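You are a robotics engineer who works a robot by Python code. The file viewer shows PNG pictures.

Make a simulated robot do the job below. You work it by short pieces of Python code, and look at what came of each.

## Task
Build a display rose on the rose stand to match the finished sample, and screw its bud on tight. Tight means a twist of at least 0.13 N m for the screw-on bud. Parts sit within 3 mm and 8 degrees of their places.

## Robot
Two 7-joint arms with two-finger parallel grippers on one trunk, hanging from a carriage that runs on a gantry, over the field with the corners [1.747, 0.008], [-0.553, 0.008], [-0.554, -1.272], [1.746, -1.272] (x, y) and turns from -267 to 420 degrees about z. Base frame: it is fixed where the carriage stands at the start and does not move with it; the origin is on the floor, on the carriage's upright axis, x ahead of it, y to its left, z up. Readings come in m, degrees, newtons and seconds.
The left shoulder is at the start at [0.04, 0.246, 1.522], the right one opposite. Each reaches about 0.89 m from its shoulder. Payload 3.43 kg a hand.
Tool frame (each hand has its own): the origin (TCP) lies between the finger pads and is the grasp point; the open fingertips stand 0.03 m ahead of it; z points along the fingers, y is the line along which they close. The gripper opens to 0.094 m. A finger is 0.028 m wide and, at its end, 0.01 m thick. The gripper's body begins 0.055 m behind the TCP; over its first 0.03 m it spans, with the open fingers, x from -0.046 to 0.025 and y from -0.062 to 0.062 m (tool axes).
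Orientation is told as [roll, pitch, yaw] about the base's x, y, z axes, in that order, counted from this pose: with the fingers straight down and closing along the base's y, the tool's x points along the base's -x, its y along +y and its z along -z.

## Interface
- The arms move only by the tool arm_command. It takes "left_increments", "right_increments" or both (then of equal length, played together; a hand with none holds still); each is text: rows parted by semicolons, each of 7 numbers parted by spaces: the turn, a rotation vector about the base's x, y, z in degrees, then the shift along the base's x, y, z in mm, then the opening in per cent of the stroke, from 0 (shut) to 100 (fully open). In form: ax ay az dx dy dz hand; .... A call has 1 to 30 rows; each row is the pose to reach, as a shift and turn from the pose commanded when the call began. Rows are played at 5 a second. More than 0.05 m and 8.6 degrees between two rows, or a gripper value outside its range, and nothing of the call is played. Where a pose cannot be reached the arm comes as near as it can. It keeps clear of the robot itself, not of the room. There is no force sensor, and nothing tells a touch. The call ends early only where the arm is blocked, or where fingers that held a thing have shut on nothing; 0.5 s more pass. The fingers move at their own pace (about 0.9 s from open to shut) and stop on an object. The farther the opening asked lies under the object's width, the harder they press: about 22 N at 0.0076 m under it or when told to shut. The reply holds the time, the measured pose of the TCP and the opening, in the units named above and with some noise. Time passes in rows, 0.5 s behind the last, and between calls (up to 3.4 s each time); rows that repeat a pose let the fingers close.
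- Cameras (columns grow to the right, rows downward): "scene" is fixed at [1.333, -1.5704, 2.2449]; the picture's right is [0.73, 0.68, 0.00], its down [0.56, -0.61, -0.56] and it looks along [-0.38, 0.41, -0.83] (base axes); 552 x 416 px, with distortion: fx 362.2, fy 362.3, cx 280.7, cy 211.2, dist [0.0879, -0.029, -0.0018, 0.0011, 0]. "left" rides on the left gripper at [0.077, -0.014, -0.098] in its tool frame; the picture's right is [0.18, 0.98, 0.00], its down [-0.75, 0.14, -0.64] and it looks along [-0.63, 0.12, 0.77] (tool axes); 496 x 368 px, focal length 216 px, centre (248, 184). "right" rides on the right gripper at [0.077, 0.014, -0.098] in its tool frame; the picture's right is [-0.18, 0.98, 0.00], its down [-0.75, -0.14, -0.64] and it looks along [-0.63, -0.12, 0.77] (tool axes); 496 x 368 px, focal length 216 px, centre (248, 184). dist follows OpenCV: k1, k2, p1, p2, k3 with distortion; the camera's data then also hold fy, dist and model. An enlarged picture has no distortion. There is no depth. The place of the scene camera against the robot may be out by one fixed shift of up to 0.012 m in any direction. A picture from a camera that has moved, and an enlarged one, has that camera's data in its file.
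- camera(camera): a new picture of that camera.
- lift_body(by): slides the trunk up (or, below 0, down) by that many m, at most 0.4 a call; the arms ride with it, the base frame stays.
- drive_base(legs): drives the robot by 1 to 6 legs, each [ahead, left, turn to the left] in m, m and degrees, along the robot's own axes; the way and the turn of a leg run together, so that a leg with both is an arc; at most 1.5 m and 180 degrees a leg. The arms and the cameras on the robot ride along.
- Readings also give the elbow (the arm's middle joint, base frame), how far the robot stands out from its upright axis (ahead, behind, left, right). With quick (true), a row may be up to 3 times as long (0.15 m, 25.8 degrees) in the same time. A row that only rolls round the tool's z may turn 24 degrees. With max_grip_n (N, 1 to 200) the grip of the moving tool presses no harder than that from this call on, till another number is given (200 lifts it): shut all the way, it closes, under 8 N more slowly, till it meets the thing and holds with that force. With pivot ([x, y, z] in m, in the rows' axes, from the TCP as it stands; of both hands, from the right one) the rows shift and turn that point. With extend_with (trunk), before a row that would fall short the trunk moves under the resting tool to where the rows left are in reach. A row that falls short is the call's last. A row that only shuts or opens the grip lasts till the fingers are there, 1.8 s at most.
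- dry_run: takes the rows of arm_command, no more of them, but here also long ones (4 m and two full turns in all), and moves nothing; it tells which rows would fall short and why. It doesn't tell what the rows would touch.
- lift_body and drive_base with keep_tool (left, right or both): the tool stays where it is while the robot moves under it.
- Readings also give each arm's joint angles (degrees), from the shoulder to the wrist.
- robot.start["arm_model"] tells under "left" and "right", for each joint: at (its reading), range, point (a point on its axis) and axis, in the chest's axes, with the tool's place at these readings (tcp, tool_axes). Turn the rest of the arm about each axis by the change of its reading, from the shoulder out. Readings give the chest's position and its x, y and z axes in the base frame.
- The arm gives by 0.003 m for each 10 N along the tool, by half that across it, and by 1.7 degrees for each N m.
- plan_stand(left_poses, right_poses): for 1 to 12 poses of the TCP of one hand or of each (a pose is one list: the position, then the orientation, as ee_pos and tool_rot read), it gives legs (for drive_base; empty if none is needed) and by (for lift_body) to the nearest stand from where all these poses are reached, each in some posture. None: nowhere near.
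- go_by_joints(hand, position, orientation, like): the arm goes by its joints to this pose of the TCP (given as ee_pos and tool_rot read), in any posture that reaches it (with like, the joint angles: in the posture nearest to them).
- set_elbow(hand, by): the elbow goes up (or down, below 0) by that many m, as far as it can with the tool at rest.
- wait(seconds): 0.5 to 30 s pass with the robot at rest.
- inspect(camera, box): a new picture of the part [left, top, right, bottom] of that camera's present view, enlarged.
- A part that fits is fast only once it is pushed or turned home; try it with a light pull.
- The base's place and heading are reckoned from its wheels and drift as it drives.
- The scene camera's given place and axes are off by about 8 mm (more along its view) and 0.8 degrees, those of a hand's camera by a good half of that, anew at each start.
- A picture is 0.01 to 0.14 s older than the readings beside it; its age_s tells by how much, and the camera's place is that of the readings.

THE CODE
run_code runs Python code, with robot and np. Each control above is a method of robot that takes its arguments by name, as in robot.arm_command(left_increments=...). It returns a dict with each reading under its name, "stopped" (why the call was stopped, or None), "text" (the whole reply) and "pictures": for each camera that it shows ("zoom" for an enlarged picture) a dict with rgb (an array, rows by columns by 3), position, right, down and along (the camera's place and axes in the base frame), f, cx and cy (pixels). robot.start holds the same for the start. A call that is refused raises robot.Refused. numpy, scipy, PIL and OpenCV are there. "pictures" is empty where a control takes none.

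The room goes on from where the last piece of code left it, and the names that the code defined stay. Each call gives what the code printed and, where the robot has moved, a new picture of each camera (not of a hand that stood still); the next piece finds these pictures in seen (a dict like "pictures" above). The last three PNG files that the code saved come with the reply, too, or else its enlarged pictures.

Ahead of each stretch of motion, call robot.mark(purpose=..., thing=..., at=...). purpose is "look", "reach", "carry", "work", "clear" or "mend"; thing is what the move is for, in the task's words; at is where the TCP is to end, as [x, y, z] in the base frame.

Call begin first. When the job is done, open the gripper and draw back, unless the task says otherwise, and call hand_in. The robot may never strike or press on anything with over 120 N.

Request:
begin()

```text
The code runs in /workdir/runs/start0.
time: 0.0
left_ee_pos: [0.4458, 0.2303, 1.0323]
left_tool_rot: [0.0, 0.0, 0.0]
left_width: 0.0942
left_joint angles: [2.3, 0.1, -2.5, 98.5, 1.0, -100.8, 1.5]
left_elbow: [0.0838, 0.2456, 1.1831]
right_ee_pos: [0.5473, -0.1606, 1.0676]
right_tool_rot: [0.0, 0.0, -0.1]
right_width: 0.0939
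right_joint angles: [21.3, -3.3, -9.5, 79.5, 1.9, -101.1, 8.2]
right_elbow: [0.1922, -0.2208, 1.2187]
trunk travel left (down, up): [-0.675, 0.106]
robot x, y, heading: [-0.0031, -0.0023, -0.1]
stands out: [0.593, 0.094, 0.304, 0.307]
chest position: [0.0002, -0.0005, 1.5215]
chest axes: [[1.0, 0.0, 0.0], [0.0, 1.0, 0.0], [0.0, 0.0, 1.0]]
at 0 s; pictures: scene, right, left
```

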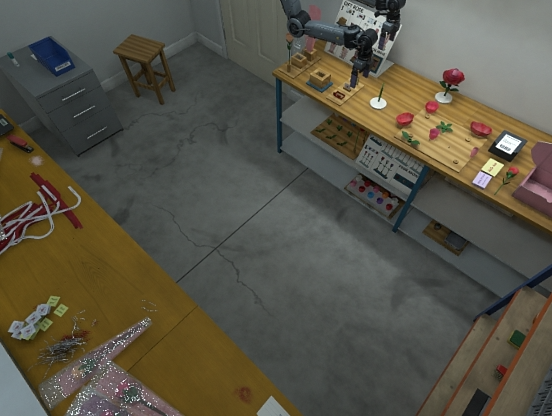

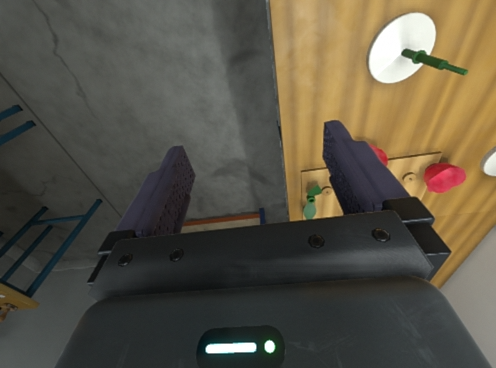

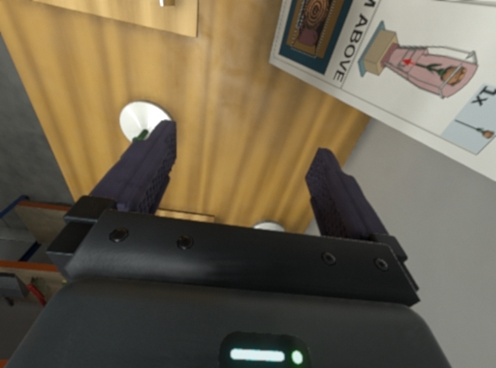

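```python
print(robot.start.keys())
for k,v in robot.start['pictures'].items():
    print(k,{a:(b if a!='rgb' else b.shape) for a,b in v.items()})
print(robot.start['arm_model'])
r=robot.inspect(camera='scene',box=[360,50,520,190])
r=robot.inspect(camera='scene',box=[425,58,480,110])
r=robot.inspect(camera='scene',box=[385,95,495,175])
```

```text
dict_keys(['stopped', 'text', 'time', 'left_ee_pos', 'left_tool_rot', 'left_width', 'left_joint angles', 'left_elbow', 'right_ee_pos', 'right_tool_rot', 'right_width', 'right_joint angles', 'right_elbow', 'trunk travel left (down, up)', 'robot x, y, heading', 'stands out', 'chest position', 'chest axes', 'pictures', 'arm_model'])
scene {'position': array([ 1.333 , -1.5704,  2.2449]), 'right': array([0.7344, 0.6787, 0.    ]), 'down': array([ 0.5637, -0.61  , -0.5569]), 'along': array([-0.378 ,  0.409 , -0.8306]), 'f': 362.2, 'cx': 280.7, 'cy': 211.2, 'fy': 362.3, 'dist': array([ 0.0879, -0.029 , -0.0018,  0.0011,  0.    ]), 'model': 'radial', 'age_s': 0.095, 'rgb': (416, 552, 3)}
right {'position': array([ 0.47  , -0.146 ,  1.1657]), 'right': array([ 1.839e-01,  9.829e-01, -5.000e-04]), 'down': array([ 0.7537, -0.1406,  0.6419]), 'along': array([ 0.6309, -0.1184, -0.7668]), 'f': 216.1, 'cx': 248.0, 'cy': 184.0, 'age_s': 0.108, 'rgb': (368, 496, 3)}
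left {'position': array([0.3679, 0.2167, 1.129 ]), 'right': array([-0.1843,  0.9829, -0.    ]), 'down': array([0.7534, 0.1412, 0.6422]), 'along': array([ 0.6312,  0.1183, -0.7665]), 'f': 216.1, 'cx': 248.0, 'cy': 184.0, 'age_s': 0.121, 'rgb': (368, 496, 3)}
{'left': {'at': [2.32, 0.1, -2.48, 98.51, 1.04, -100.83, 1.45], 'range': [[-66.0, 170.0], [-23.0, 147.0], [-147.0, 147.0], [2.0, 144.0], [-84.0, 84.0], [-115.0, 115.0], [-172.0, 172.0]], 'point': [[0.04, 0.1732, 0.0], [0.04, 0.2462, 0.0], [0.0441, 0.2464, -0.1015], [0.0849, 0.2454, -0.3372], [0.3685, 0.2331, -0.3148], [0.4453, 0.2311, -0.3001], [0.4453, 0.2311, -0.3551]], 'axis': [[0.0, -1.0, 0.0], [0.9992, 0.0, 0.0405], [-0.0405, -0.0017, 0.9992], [-0.0432, -0.9991, -0.0034], [-0.1877, 0.0047, 0.9822], [-0.0253, -0.9997, 0.0], [0.0, 0.0, 1.0]], 'slides': [False, False, False, False, False, False, False], 'tcp': [0.4453, 0.2311, -0.4901], 'tool_axes': [[-1.0, 0.0, 0.0], [0.0, 1.0, 0.0], [0.0, 0.0, -1.0]]}, 'right': {'at': [21.35, -3.34, -9.47, 79.53, 1.87, -101.13, 8.19], 'range': [[-66.0, 170.0], [-23.0, 147.0], [-147.0, 147.0], [2.0, 144.0], [-84.0, 84.0], [-115.0, 115.0], [-172.0, 172.0]], 'point': [[0.04, -0.1732, 0.0], [0.04, -0.2462, 0.0], [0.0769, -0.2403, -0.0945], [0.1917, -0.2213, -0.3035], [0.4711, -0.1717, -0.2796], [0.547, -0.1608, -0.2645], [0.547, -0.1608, -0.3195]], 'axis': [[0.0, -1.0, 0.0], [-0.9314, 0.0, -0.364], [0.3634, 0.0582, -0.9298], [0.1742, -0.9847, 0.0064], [0.1911, 0.0274, -0.9812], [0.1425, -0.9898, 0.0001], [-0.0001, -0.0001, -1.0]], 'slides': [False, False, False, False, False, False, False], 'tcp': [0.547, -0.1608, -0.4545], 'tool_axes': [[-1.0, -0.0001, 0.0001], [-0.0001, 1.0, -0.0001], [-0.0001, -0.0001, -1.0]]}}
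at 0 s; pictures: 002_zoom.png, 003_zoom.png, 004_zoom.png
```

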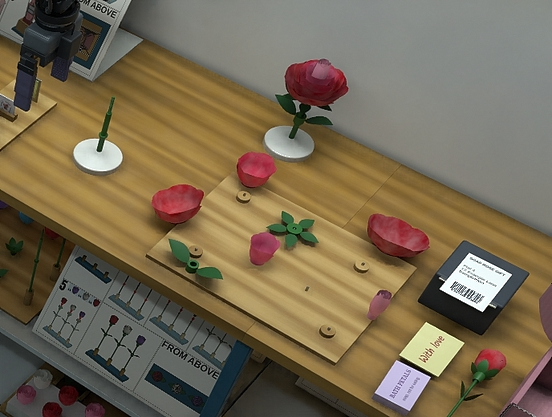

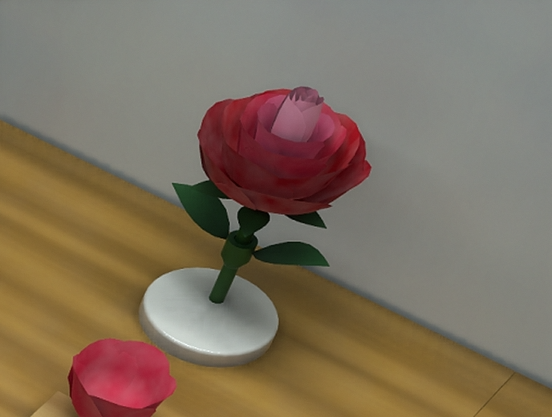

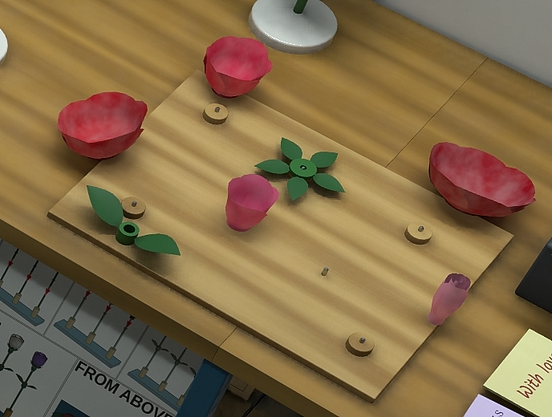

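```python
from PIL import Image
import cv2
Z={}
def zoom(cam,box,name=None,scale=2):
    r=robot.inspect(camera=cam,box=box)
    p=r['pictures']['zoom']
    if name:
        Z[name]=p
        im=Image.fromarray(p['rgb']); 
        im=im.resize((int(im.width*scale),int(im.height*scale)),Image.LANCZOS); im.save(name+'.png')
    return p
p=zoom('scene',[390,105,450,150],'a')
print({a:(b if a!='rgb' else b.shape) for a,b in p.items()})
p=zoom('scene',[440,110,505,170],'b')
p=zoom('scene',[360,75,410,115],'c')
```

```text
{'position': array([ 1.333 , -1.5704,  2.2449]), 'right': array([0.7344, 0.6787, 0.    ]), 'down': array([ 0.5637, -0.61  , -0.5569]), 'along': array([-0.378 ,  0.409 , -0.8306]), 'f': 3392.2, 'cx': -1004.0, 'cy': 977.4, 'age_s': 0.095, 'rgb': (417, 552, 3)}
at 0 s; pictures: a.png, b.png, c.png
```

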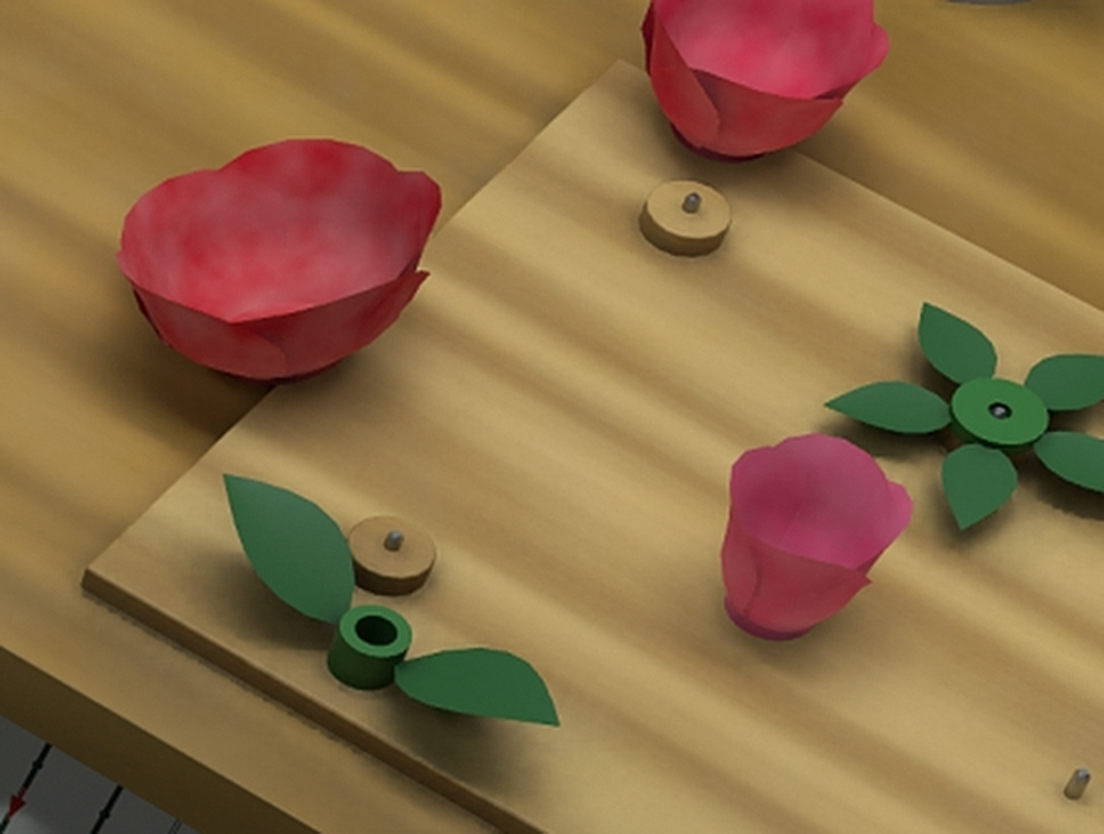

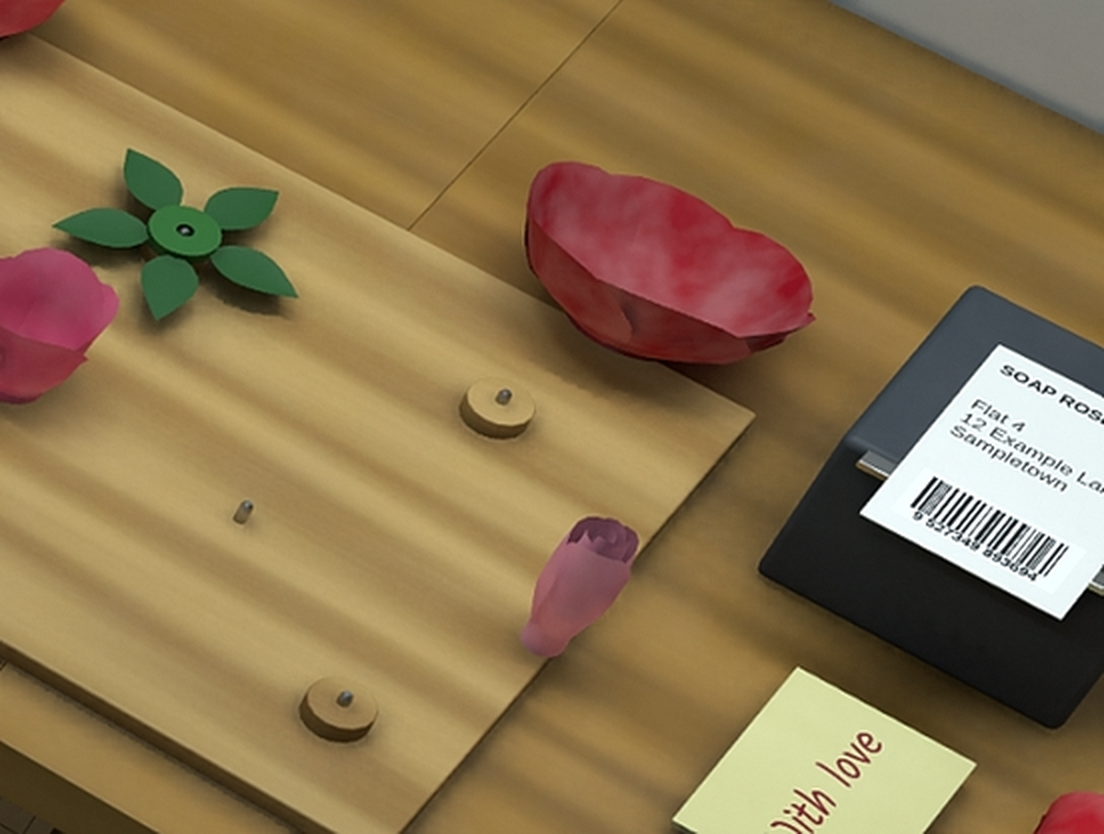

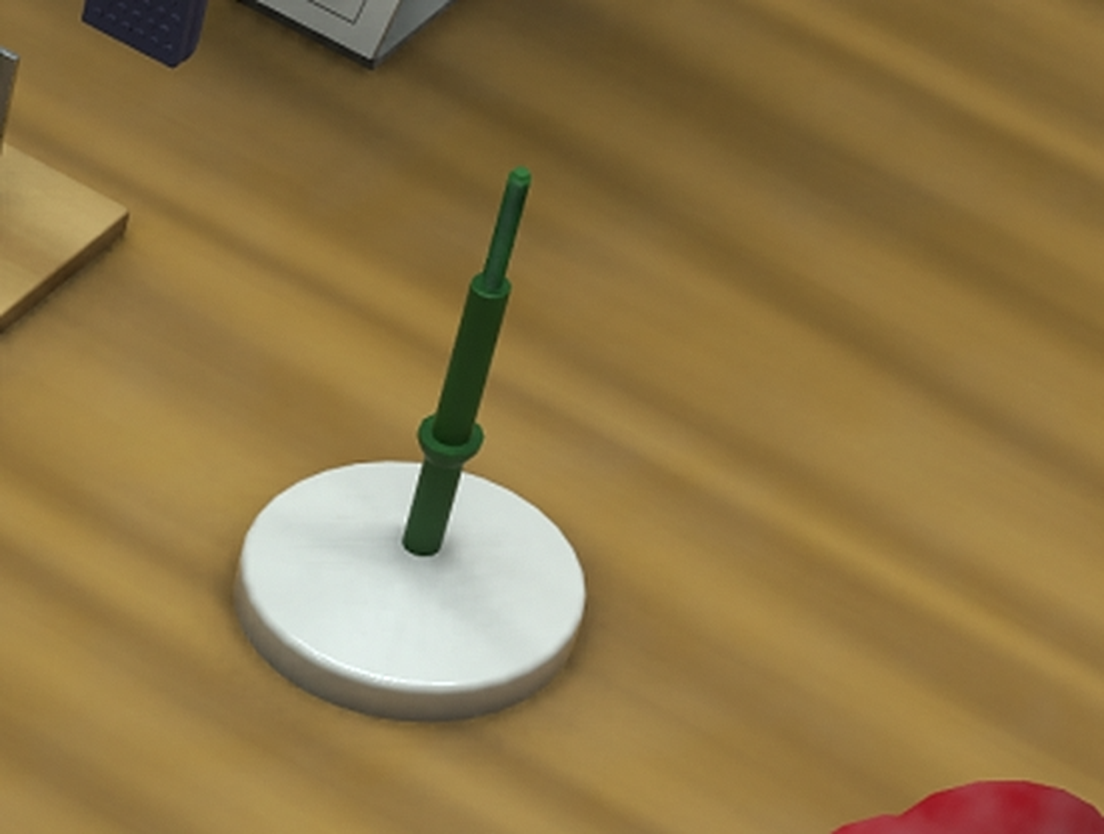

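```python
p=zoom('scene',[430,62,475,106],'a')
p=zoom('scene',[320,0,410,80],'b')
p=zoom('scene',[270,20,380,115],'c')
```

```text
at 0 s; pictures: a.png, b.png, c.png
```

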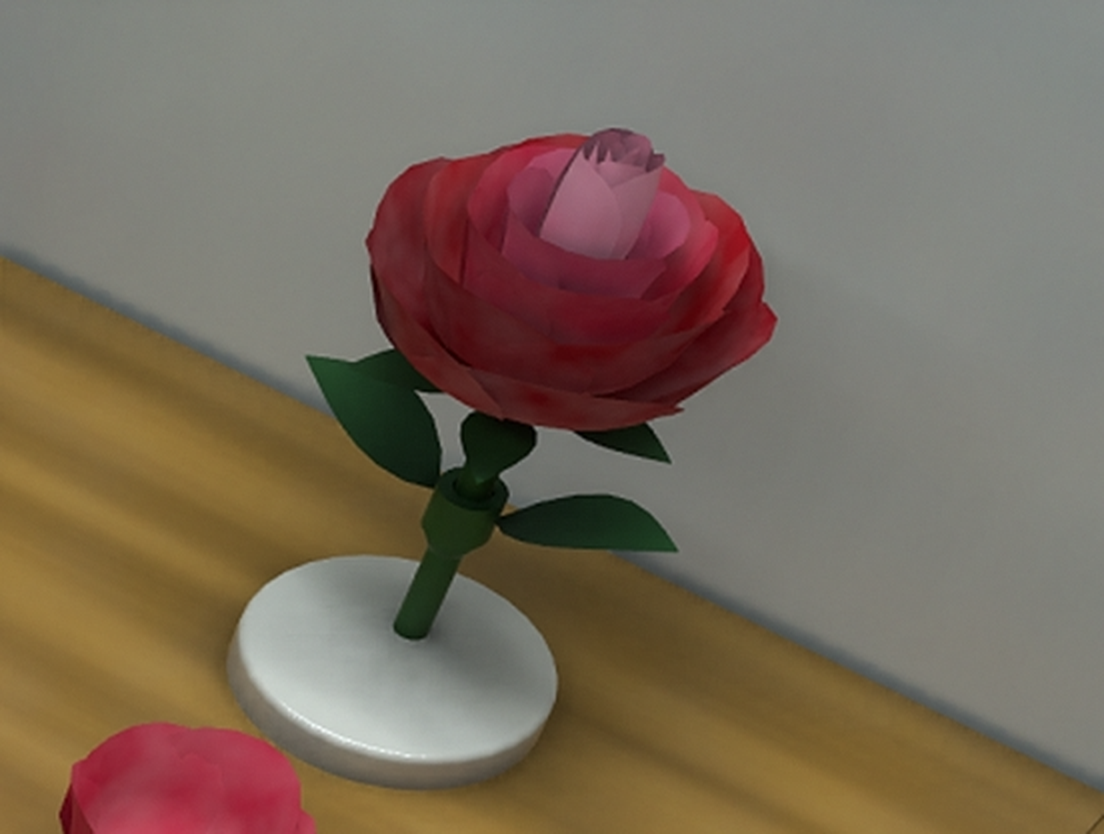

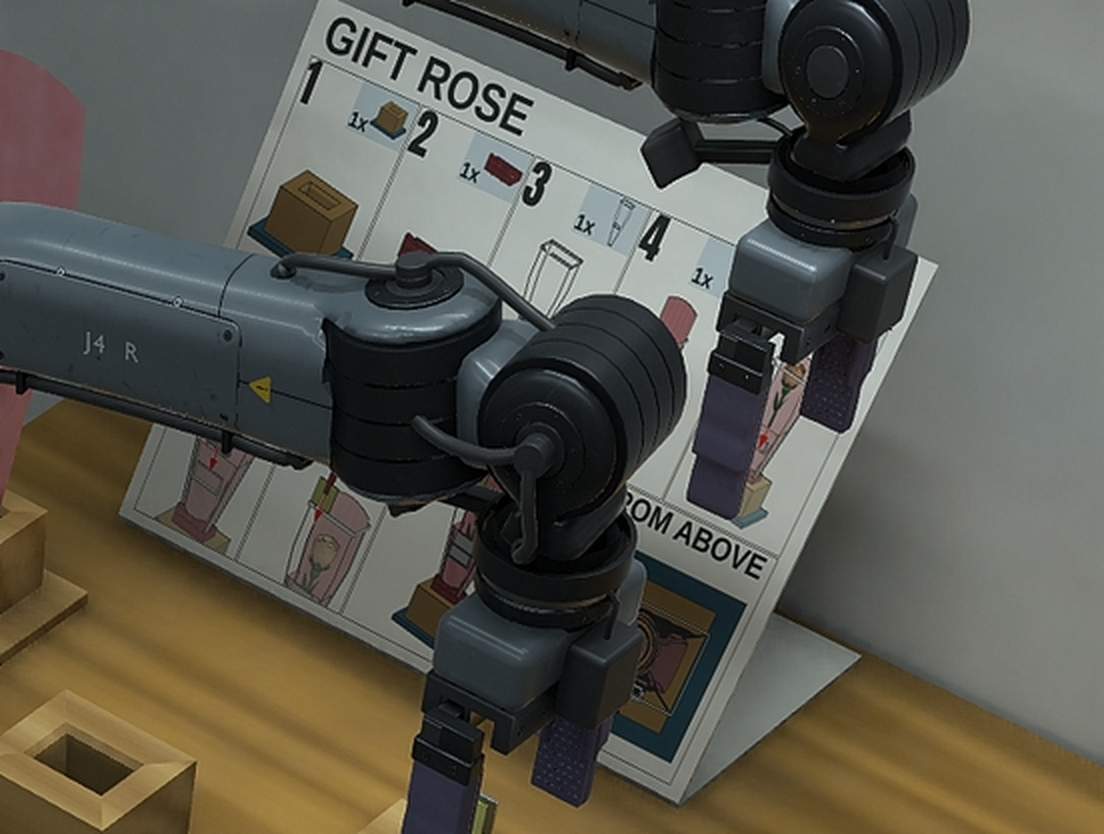

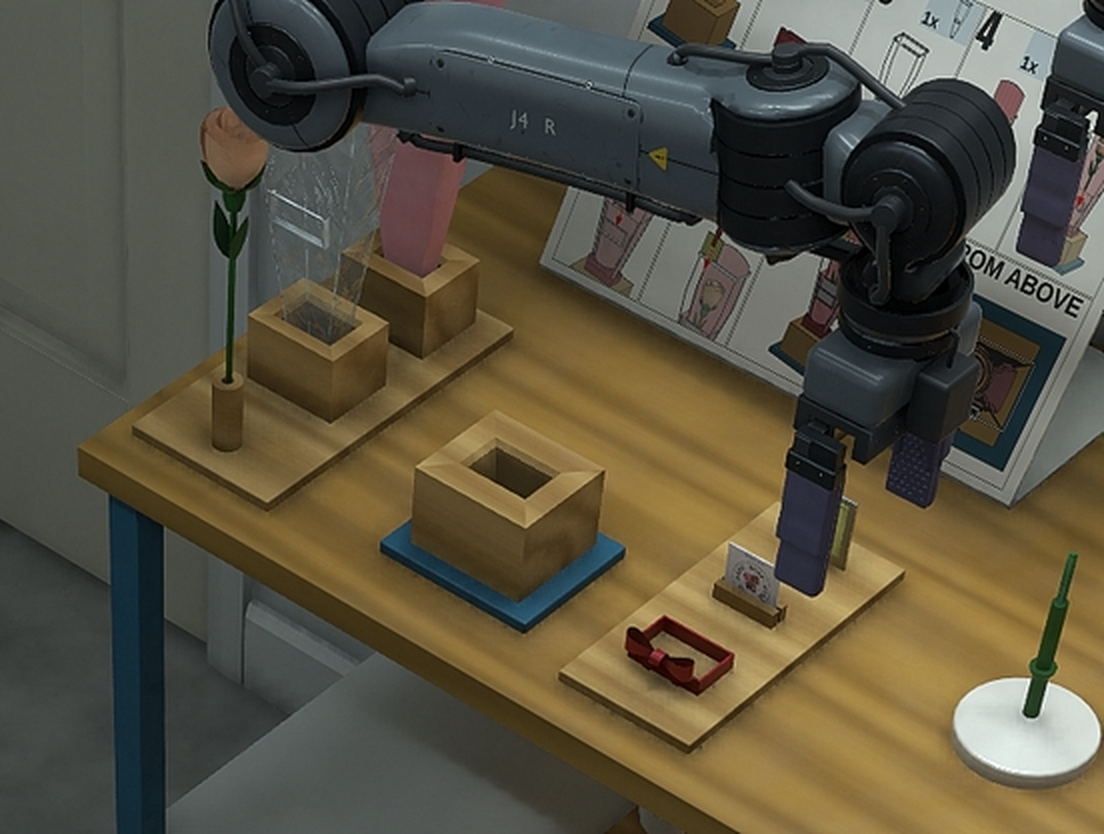

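```python
p=zoom('right',[350,0,490,105],'ra')
p=zoom('right',[290,120,496,260],'rb')
p=zoom('left',[100,80,200,160],'la')
```

```text
at 0 s; pictures: ra.png, rb.png, la.png
```

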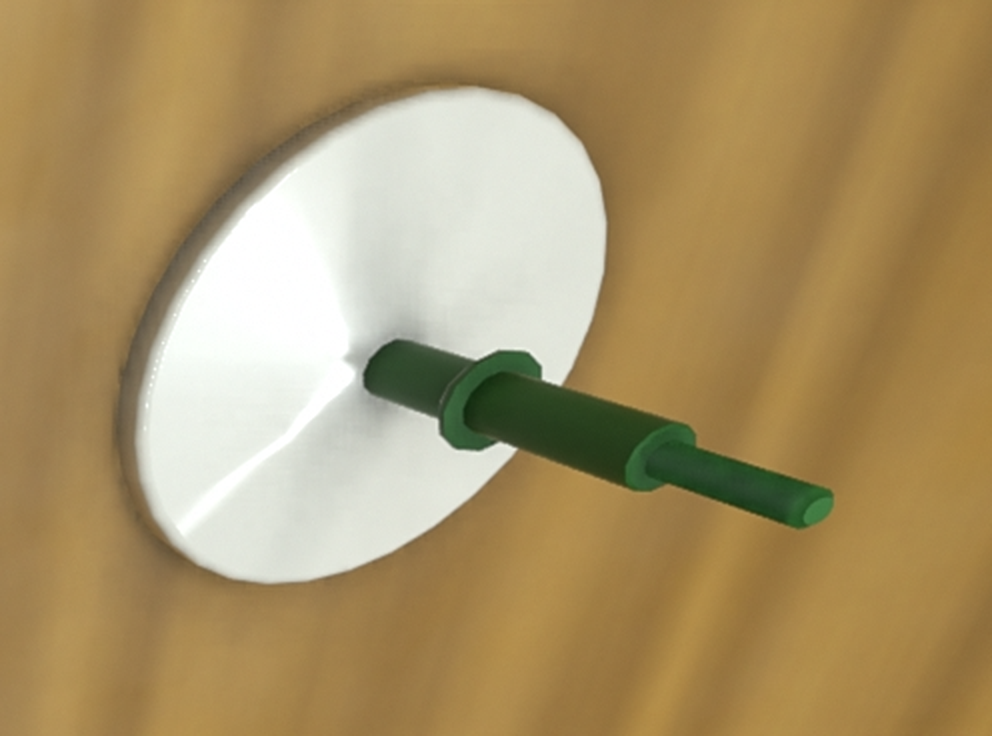

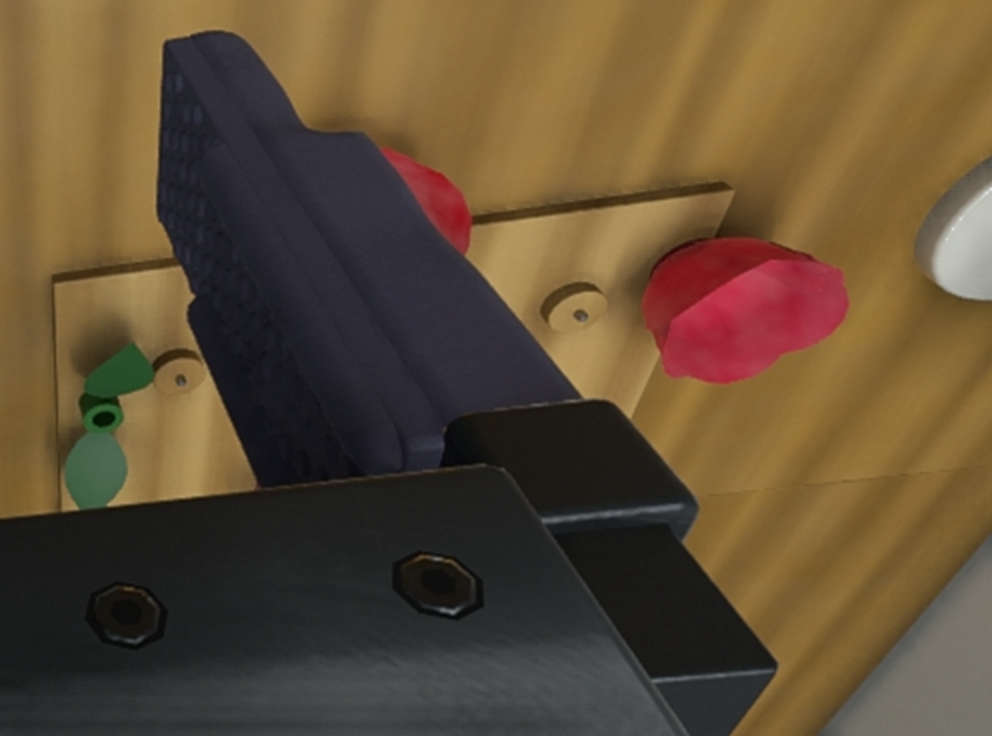

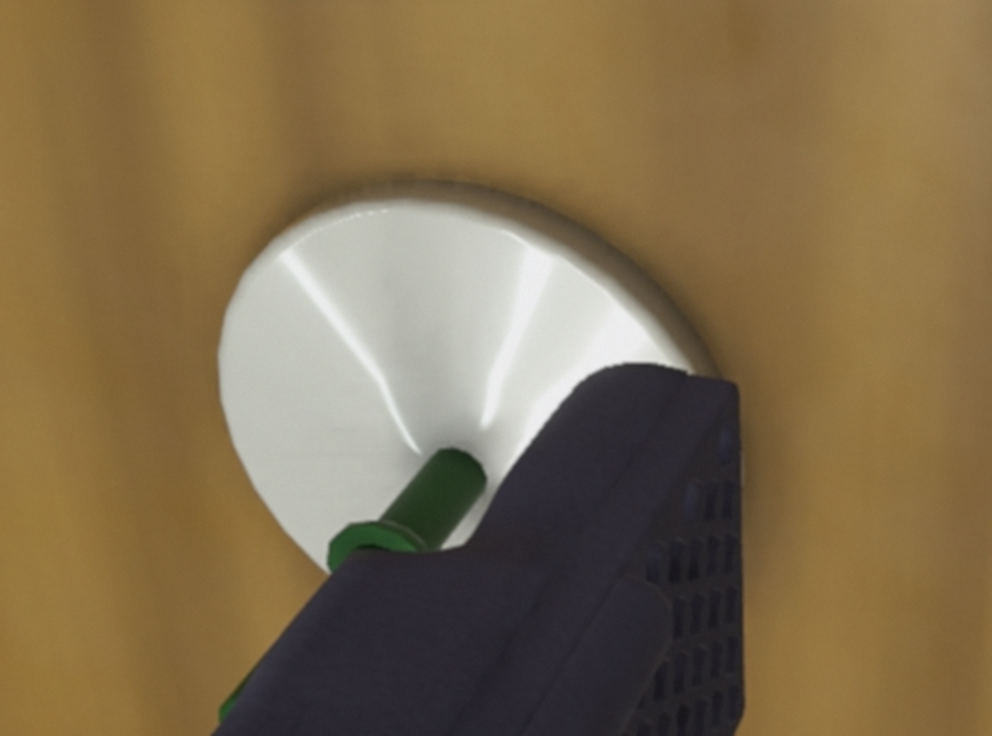

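```python
def ray(p,u,v):
    if 'dist' in p:
        K=np.array([[p['f'],0,p['cx']],[0,p.get('fy',p['f']),p['cy']],[0,0,1]])
        x,y=cv2.undistortPoints(np.array([[[u,v]]],float),K,np.array(p['dist']))[0,0]
    else:
        x=(u-p['cx'])/p['f']; y=(v-p['cy'])/p['f']
    d=np.array(p['along'])+x*np.array(p['right'])+y*np.array(p['down'])
    return np.array(p['position'],float),d/np.linalg.norm(d)
def tri(*rays):
    A=np.zeros((3,3));b=np.zeros(3)
    for o,d in rays:
        M=np.eye(3)-np.outer(d,d);A+=M;b+=M@o
    x=np.linalg.solve(A,b)
    return x,[round(1000*np.linalg.norm(np.cross(x-o,d)),1) for o,d in rays]
def atz(r,z):
    o,d=r; return o+d*(z-o[2])/d[2]
def proj(p,X):
    X=np.array(X,float)-p['position']
    z=X@p['along']
    return np.stack([p['cx']+p['f']*(X@p['right'])/z,p['cy']+p['f']*(X@p['down'])/z],-1)
def R2(name,u,v,s=2): return ray(Z[name],u/s,v/s)
np.set_printoptions(precision=4,suppress=True)
Z['sc']=zoom('scene',[360,75,410,115]); Z['sa']=zoom('scene',[390,105,450,150]); Z['sb']=zoom('scene',[440,110,505,170]); Z['ss']=zoom('scene',[430,62,475,106])
print('tip',tri(R2('sc',519,175),R2('ra',818,511)))
print('shoulder',tri(R2('sc',490,287),R2('ra',661,457)))
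print('collar',tri(R2('sc',451,437),R2('ra',492,400)),tri(R2('la',378,548),R2('ra',492,400)))
print('base',tri(R2('sc',421,545),R2('ra',388,368)),tri(R2('la',455,475),R2('ra',388,368)))
print('peg1',tri(R2('sa',395,536),R2('rb',181,381)))
print('peg2',tri(R2('sa',693,198),R2('rb',582,317)))
print('leaf top',tri(R2('sa',376,630),R2('rb',103,416)))
print('corner1',tri(R2('sa',86,570),R2('rb',54,283)))
print('corner2',tri(R2('sa',621,60),R2('rb',734,190)))
import os
for f in os.listdir('.'): print(f,end=' ')
```

```text
tip (array([0.5721, 0.0798, 0.9262]), [np.float64(15.5), np.float64(15.5)])
shoulder (array([0.5722, 0.0785, 0.8926]), [np.float64(15.2), np.float64(15.2)])
collar (array([0.5724, 0.0775, 0.8456]), [np.float64(14.6), np.float64(14.6)]) (array([0.5668, 0.0753, 0.8223]), [np.float64(3.5), np.float64(3.5)])
base (array([0.5726, 0.0762, 0.8109]), [np.float64(14.0), np.float64(14.0)]) (array([0.5683, 0.0753, 0.7872]), [np.float64(1.6), np.float64(1.6)])
peg1 (array([ 0.851 , -0.013 ,  0.7941]), [np.float64(15.6), np.float64(15.6)])
peg2 (array([0.8441, 0.1727, 0.7941]), [np.float64(17.1), np.float64(17.1)])
leaf top (array([ 0.8674, -0.0512,  0.7952]), [np.float64(15.5), np.float64(15.5)])
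corner1 (array([ 0.7856, -0.0729,  0.7836]), [np.float64(13.8), np.float64(13.8)])
corner2 (array([0.7909, 0.2281, 0.7818]), [np.float64(17.3), np.float64(17.3)])
now.json .link .new a.png .mark c.png .shown printed.txt pics ra.png rb.png la.png b.png
at 0 s; pictures: 015_zoom.png, 016_zoom.png, 017_zoom.png
```

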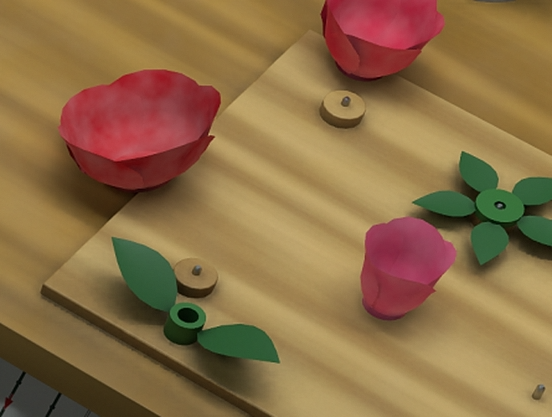

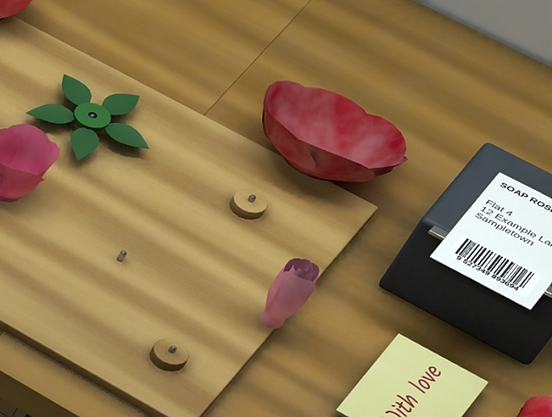

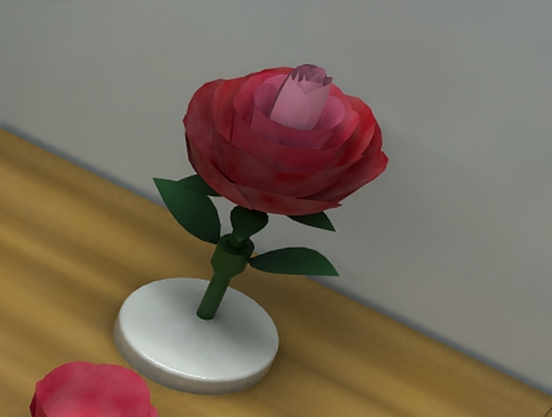

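```python
for i in range(4):
    r=robot.camera(camera='right'); p=r['pictures']['right']
    print(p['position'],p['along'],p['right'],r.get('right_ee_pos'),r.get('right_tool_rot'),r.get('time'))
print(r['text'])
p=zoom('scene',[342,55,382,95],'f0r')
p=zoom('scene',[368,20,408,60],'f0l')
p=zoom('right',[120,90,380,250],'f0rr')
```

```text
[ 0.47   -0.146   1.1657] [ 0.6309 -0.1184 -0.7668] [ 0.1839  0.9829 -0.0005] None None None
[ 0.47   -0.146   1.1657] [ 0.6309 -0.1184 -0.7668] [ 0.1839  0.9829 -0.0005] None None None
[ 0.47   -0.146   1.1657] [ 0.6309 -0.1184 -0.7668] [ 0.1839  0.9829 -0.0005] None None None
[ 0.47   -0.146   1.1657] [ 0.6309 -0.1184 -0.7668] [ 0.1839  0.9829 -0.0005] None None None
taken
at 0 s; pictures: f0r.png, f0l.png, f0rr.png
```

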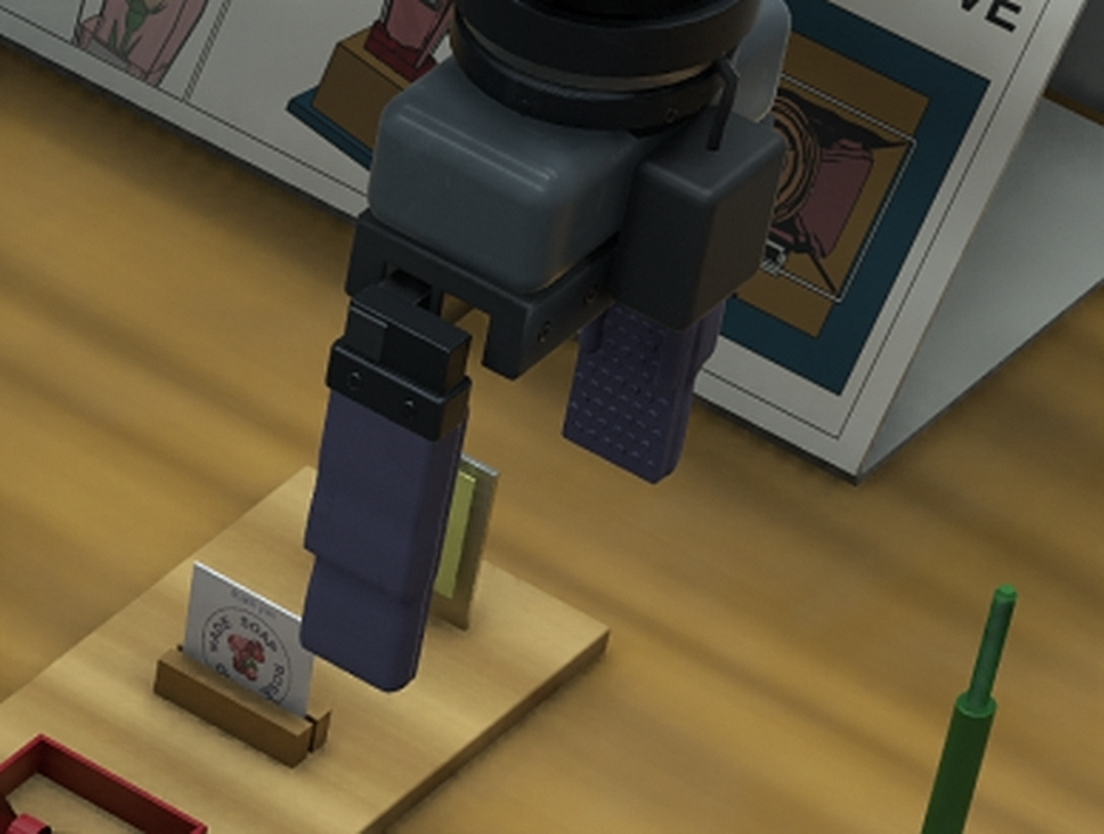

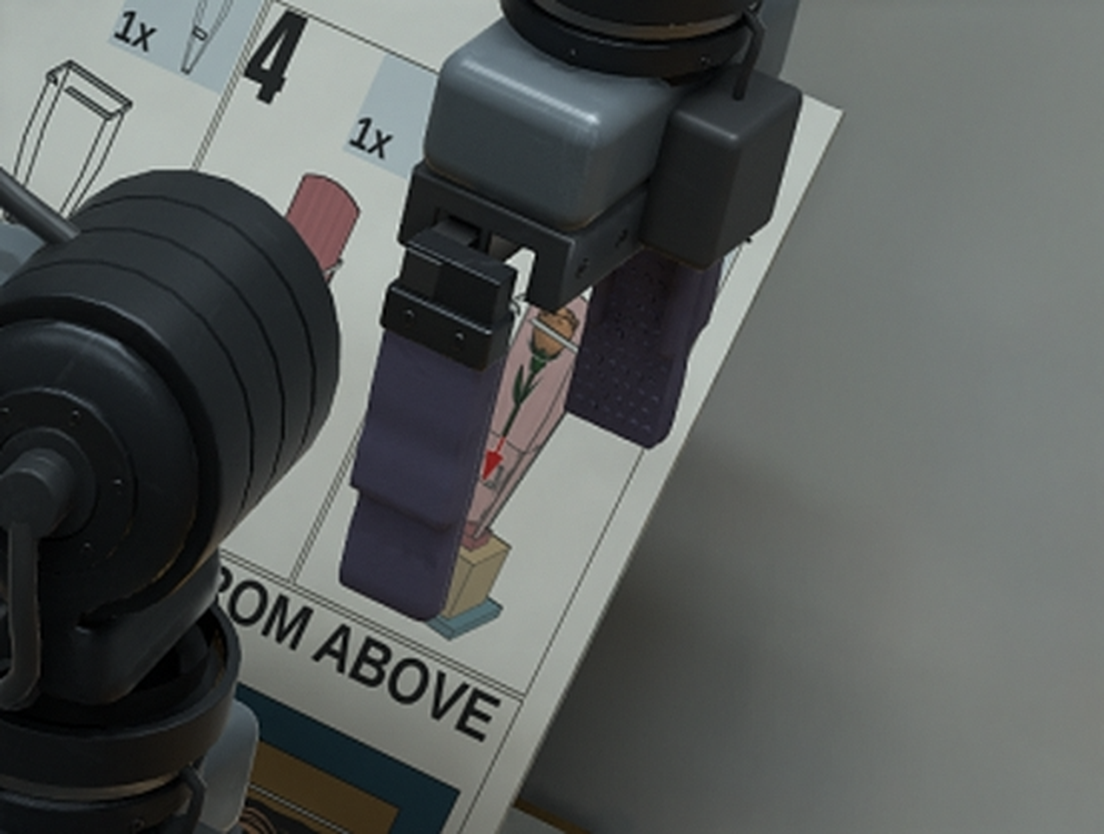

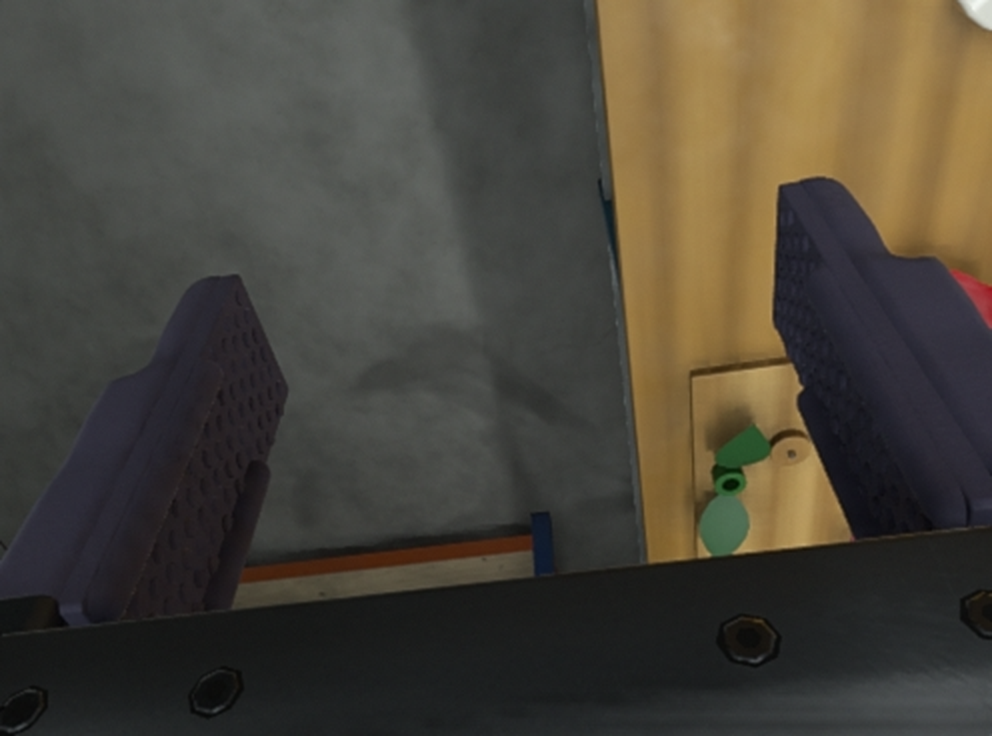

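```python
from scipy.spatial.transform import Rotation as Rot
from scipy.optimize import least_squares
R0=np.diag([-1.,1,-1])
def Rtool(rpy): return Rot.from_euler('xyz',rpy,degrees=True).as_matrix()@R0
def rpy_of(R): return Rot.from_matrix(R@R0).as_euler('xyz',degrees=True)
S=robot.start
def T(st,h,x): return np.array(st[h+'_ee_pos'])+Rtool(st[h+'_tool_rot'])@np.array(x)
for x,uv in [((.014,.047,.03),(779,186)),((-.014,.047,.03),(773,320)),((.014,-.047,.03),(240,275)),((-.014,-.047,.03),(288,390))]:
    print(2*proj(Z['f0rr'],T(S,'right',x)),uv)
obs=[('f0r',T(S,'right',(.014,.047,.03)),(563,435)),('f0r',T(S,'right',(-.014,.047,.03)),(657,485)),('f0l',T(S,'left',(.014,.047,.03)),(567,410)),('f0l',T(S,'left',(-.014,.047,.03)),(652,449))]
def corr(p,c):
    q=dict(p); Rm=Rot.from_rotvec(c[:3]).as_matrix()
    for k in('right','down','along'): q[k]=Rm@p[k]
    q['position']=p['position']+c[3:6]; return q
def res(c):
    r=[ (2*proj(corr(Z[n],c),X)-uv)/5 for n,X,uv in obs]
    return np.concatenate(r+[c[:3]/np.radians(.6),c[3:]/.008])
s=least_squares(res,np.zeros(6)); CS=s.x; print(np.degrees(CS[:3]),CS[3:],s.fun)
def RS(n,u,v,s=2): return ray(corr(Z[n],CS),u/s,v/s)
print('tip',tri(RS('sc',519,175),R2('ra',818,511)))
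print('shoulder',tri(RS('sc',490,287),R2('ra',661,457)))
print('collar',tri(RS('sc',451,437),R2('ra',492,400)))
print('base',tri(RS('sc',421,545),R2('ra',388,368)))
print('peg1',tri(RS('sa',395,536),R2('rb',181,381)))
print('peg2',tri(RS('sa',693,198),R2('rb',582,317)))
print('leaf top',tri(RS('sa',376,630),R2('rb',103,416)))
print('corner1',tri(RS('sa',86,570),R2('rb',54,283)))
print('corner2',tri(RS('sa',621,60),R2('rb',734,190)))
```

```text
[755.8905 181.9823] (779, 186)
[752.4679 324.2965] (773, 320)
[211.4609 274.389 ] (240, 275)
[267.2654 397.0673] (288, 390)
[-0.8989 -0.205   0.3068] [-0.0009  0.003  -0.001 ] [ 0.1397 -0.2576  0.2203 -0.2448 -0.4942  0.0156  0.1232  0.5015 -1.4981
 -0.3417  0.5113 -0.1087  0.3708 -0.1215]
tip (array([0.5702, 0.0746, 0.9056]), [np.float64(2.7), np.float64(2.7)])
shoulder (array([0.5702, 0.076 , 0.8682]), [np.float64(2.8), np.float64(2.8)])
collar (array([0.5702, 0.0779, 0.8164]), [np.float64(3.0), np.float64(3.0)])
base (array([0.5702, 0.078 , 0.7785]), [np.float64(3.2), np.float64(3.2)])
peg1 (array([ 0.8529, -0.0217,  0.7751]), [np.float64(1.2), np.float64(1.2)])
peg2 (array([0.843 , 0.1627, 0.7776]), [np.float64(1.7), np.float64(1.7)])
leaf top (array([ 0.8699, -0.0603,  0.7764]), [np.float64(0.7), np.float64(0.7)])
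corner1 (array([ 0.7886, -0.0813,  0.7616]), [np.float64(1.9), np.float64(1.9)])
corner2 (array([0.7892, 0.2176, 0.7652]), [np.float64(2.1), np.float64(2.1)])
at 0 s; pictures: none, as the robot has not moved
```

```python
zb=0.760
est={'leaf':atz(RS('sa',376,630),0.7765),'cup2':atz(RS('sa',280,235),zb+0.042),'cup4':atz(RS('sa',820,505),zb+.045),'cup4b':atz(RS('sa',770,608),zb),'calyx':atz(RS('sa',1000,411),zb+.016),
 'cup3b':atz(RS('sa',725,120),zb),'cup1':atz(RS('sb',670,250),zb+.035),'budb':atz(RS('sb',542,640),zb),'sample':atz(RS('ss',412,628),0.7785)}
for k,v in est.items(): print(k,v)
def width(n,a,b,z): return np.linalg.norm(atz(RS(n,*a),z)-atz(RS(n,*b),z))
print('w cup2',width('sa',(117,258),(440,205),.80),'cup4',width('sa',(730,500),(912,505),.80),'cup3',width('sa',(650,30),(890,40),.80),'cup1',width('sb',(527,215),(815,318),.795))
print('leaf od',width('sa',(340,630),(412,632),.776),'id',width('sa',(355,630),(397,630),.776),'calyx',width('sa',(950,410),(1049,413),.776))
def hz(r,xy):
    o,d=r; t=((np.array(xy[:2])-o[:2])@d[:2])/(d[:2]@d[:2]); return o+t*d
print('bud top',hz(RS('sb',603,540),est['budb']),'sample top',hz(RS('ss',622,155),est['sample']),'cup4 rim',hz(RS('sa',820,505),est['cup4b']))
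AM=S['arm_model']
def fk(h,q,full=False):
    m=AM[h]; R=np.eye(3); t=np.zeros(3); pts=[]
    for i in range(7):
        a=np.array(m['axis'][i]); a=a/np.linalg.norm(a); p=np.array(m['point'][i])
        pts.append(R@p+t)
        Ri=Rot.from_rotvec(a*np.radians(q[i]-m['at'][i])).as_matrix()
        t=R@(p-Ri@p)+t; R=R@Ri
    P=R@np.array(m['tcp'])+t; Rt=R@np.array(m['tool_axes']).T
    return (P,Rt,pts) if full else (P,Rt)
def ik(h,P,R,base,q0=None):
    Rb=Rot.from_euler('z',base[3],degrees=True).as_matrix()
    Pc=Rb.T@(np.array(P)-base[:3]); Rc=Rb.T@R
    rg=np.array(AM[h]['range']); q0=np.array(AM[h]['at'] if q0 is None else q0)
    def f(q):
        p,r=fk(h,q); return np.r_[(p-Pc)*1000,Rot.from_matrix(r@Rc.T).as_rotvec()*200,(q-q0)*0.005]
    s=least_squares(f,np.clip(q0,rg[:,0]+3.1,rg[:,1]-3.1),bounds=(rg[:,0]+3,rg[:,1]-3))
    return s.x,np.linalg.norm(s.fun[:6])
for base in ([0.66,-0.28,1.42,90],[0.68,-0.24,1.45,90]):
    print(base)
    for n,P,o in [('leaf',(0.87,-0.06,0.795),(0,0,90)),('cup1',(1.14,.22,.81),(0,0,90)),('bud',(1.21,.08,.81),(0,0,90)),('cup3',(.83,.21,.82),(0,0,90)),('stand',(.57,.076,1.0),(0,0,90)),('stand',(.57,.076,.85),(0,0,90))]:
        q,e=ik('right',P,Rtool(o),np.array(base)); print(n,q.round(0),round(e,1))
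print(robot.plan_stand(right_poses=[[0.87,-0.06,0.795,0,0,90],[1.14,.22,.81,0,0,90],[.57,.076,1.0,0,0,90]],left_poses=[[.5,.076,.8,0,-45,0]])['text'])
```

```text
leaf [ 0.8697 -0.0614  0.7765]
cup2 [0.768  0.0333 0.802 ]
cup4 [0.9469 0.0399 0.805 ]
cup4b [0.9459 0.0425 0.76  ]
calyx [0.9586 0.1436 0.776 ]
cup3b [0.8261 0.2186 0.76  ]
cup1 [1.1087 0.2401 0.795 ]
budb [1.1645 0.0588 0.76  ]
sample [0.827  0.3637 0.7785]
w cup2 0.10405273151372642 cup4 0.052786448429857524 cup3 0.07314749629097032 cup1 0.11142566035828654
leaf od 0.020991728624755616 id 0.012323468015262816 calyx 0.029428719627482895
bud top [1.1639 0.0587 0.8151] sample top [0.8265 0.3636 0.9486] cup4 rim [0.9462 0.0426 0.8026]
[0.66, -0.28, 1.42, 90]
leaf [-32.   5.  -9. 106.   2. -74.   8.] 0.0
cup1 [ 23.  15.  22.  47. -14. -73. -12.] 0.0
bud [  5.  11.  42.  69. -23. -79. -20.] 0.0
cup3 [ 12.  -2.  -9.  69.   2. -81.   8.] 0.0
stand [  11.   -8.  -50.   96.   10. -110.   41.] 0.0
stand [  8. -11. -48.  73.  17. -86.  31.] 0.0
[0.68, -0.24, 1.45, 90]
leaf [-34.   8. -16. 102.   7. -67.  11.] 0.0
cup1 [ 15.  12.  22.  53. -15. -72. -10.] 0.0
bud [ -1.   8.  43.  71. -26. -75. -18.] 0.0
cup3 [  7.  -2. -13.  70.   3. -78.  10.] 0.0
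stand [   9.   -7.  -56.   95.   12. -106.   45.] 0.0
stand [  5. -12. -52.  69.  21. -81.  32.] 0.0
legs: [[0.675, 0.0, 0.0], [0.0, 0.0, 60.0]]
by: -0.1
at 0 s; pictures: scene
```

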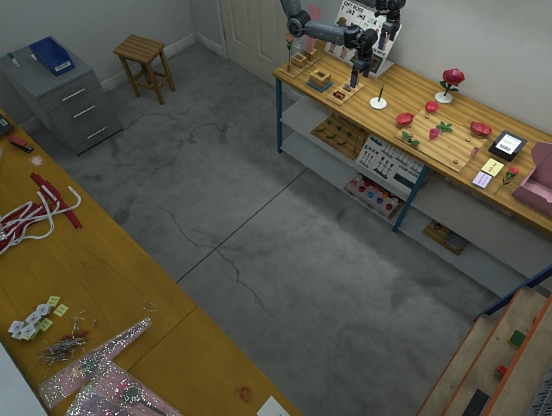

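```python
import time, pickle
ST=dict(S)
SN={}
def mosaic(cam,box,k):
    W,H=(552,416) if cam=='scene' else (496,368)
    base=robot.camera(camera=cam)['pictures'][cam]
    l,t,r_,b=box
    out=np.zeros((int((b-t)*k),int((r_-l)*k),3),np.uint8)
    P=dict(position=base['position'],right=base['right'],down=base['down'],along=base['along'],f=base['f']*k,cx=(base['cx']-l)*k,cy=(base['cy']-t)*k)
    tw,th=W/k,H/k
    m=6 if cam=='scene' else 2
    nx=max(1,int(np.ceil((r_-l-m)/(tw-m)))); ny=max(1,int(np.ceil((b-t-m)/(th-m))))
    for y in np.linspace(t,b-th,ny):
        for x in np.linspace(l,r_-tw,nx):
            x=min(max(x,0),W-tw); y=min(max(y,0),H-th)
            p=robot.inspect(camera=cam,box=[int(round(x)),int(round(y)),int(round(x+tw)),int(round(y+th))])['pictures']['zoom']
            s=P['f']/p['f']
            M=np.array([[s,0,P['cx']-.5-s*(p['cx']-.5)],[0,s,P['cy']-.5-s*(p['cy']-.5)]])
            w=cv2.warpAffine(p['rgb'],M,out.shape[1::-1],flags=cv2.INTER_CUBIC,borderMode=cv2.BORDER_REPLICATE)
            mk=cv2.warpAffine(np.ones(p['rgb'].shape[:2],np.uint8),M,out.shape[1::-1],flags=cv2.INTER_NEAREST)>0
            out[mk]=w[mk]
    P['rgb']=out; P['cam']=cam
    if cam!='scene':
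        P['pos']=np.array(ST[cam+'_ee_pos']);P['rot']=np.array(ST[cam+'_tool_rot']);P['w']=ST[cam+'_width'];P['q']=ST[cam+'_joint angles']
    return P
t=time.time()
SN['r0']=mosaic('right',[0,0,496,272],4); print(time.time()-t)
SN['l0']=mosaic('left',[0,0,496,272],4)
Image.fromarray(SN['r0']['rgb']).save('a.png')
```

```text
8.594682931900024
at 0 s; pictures: a.png
```

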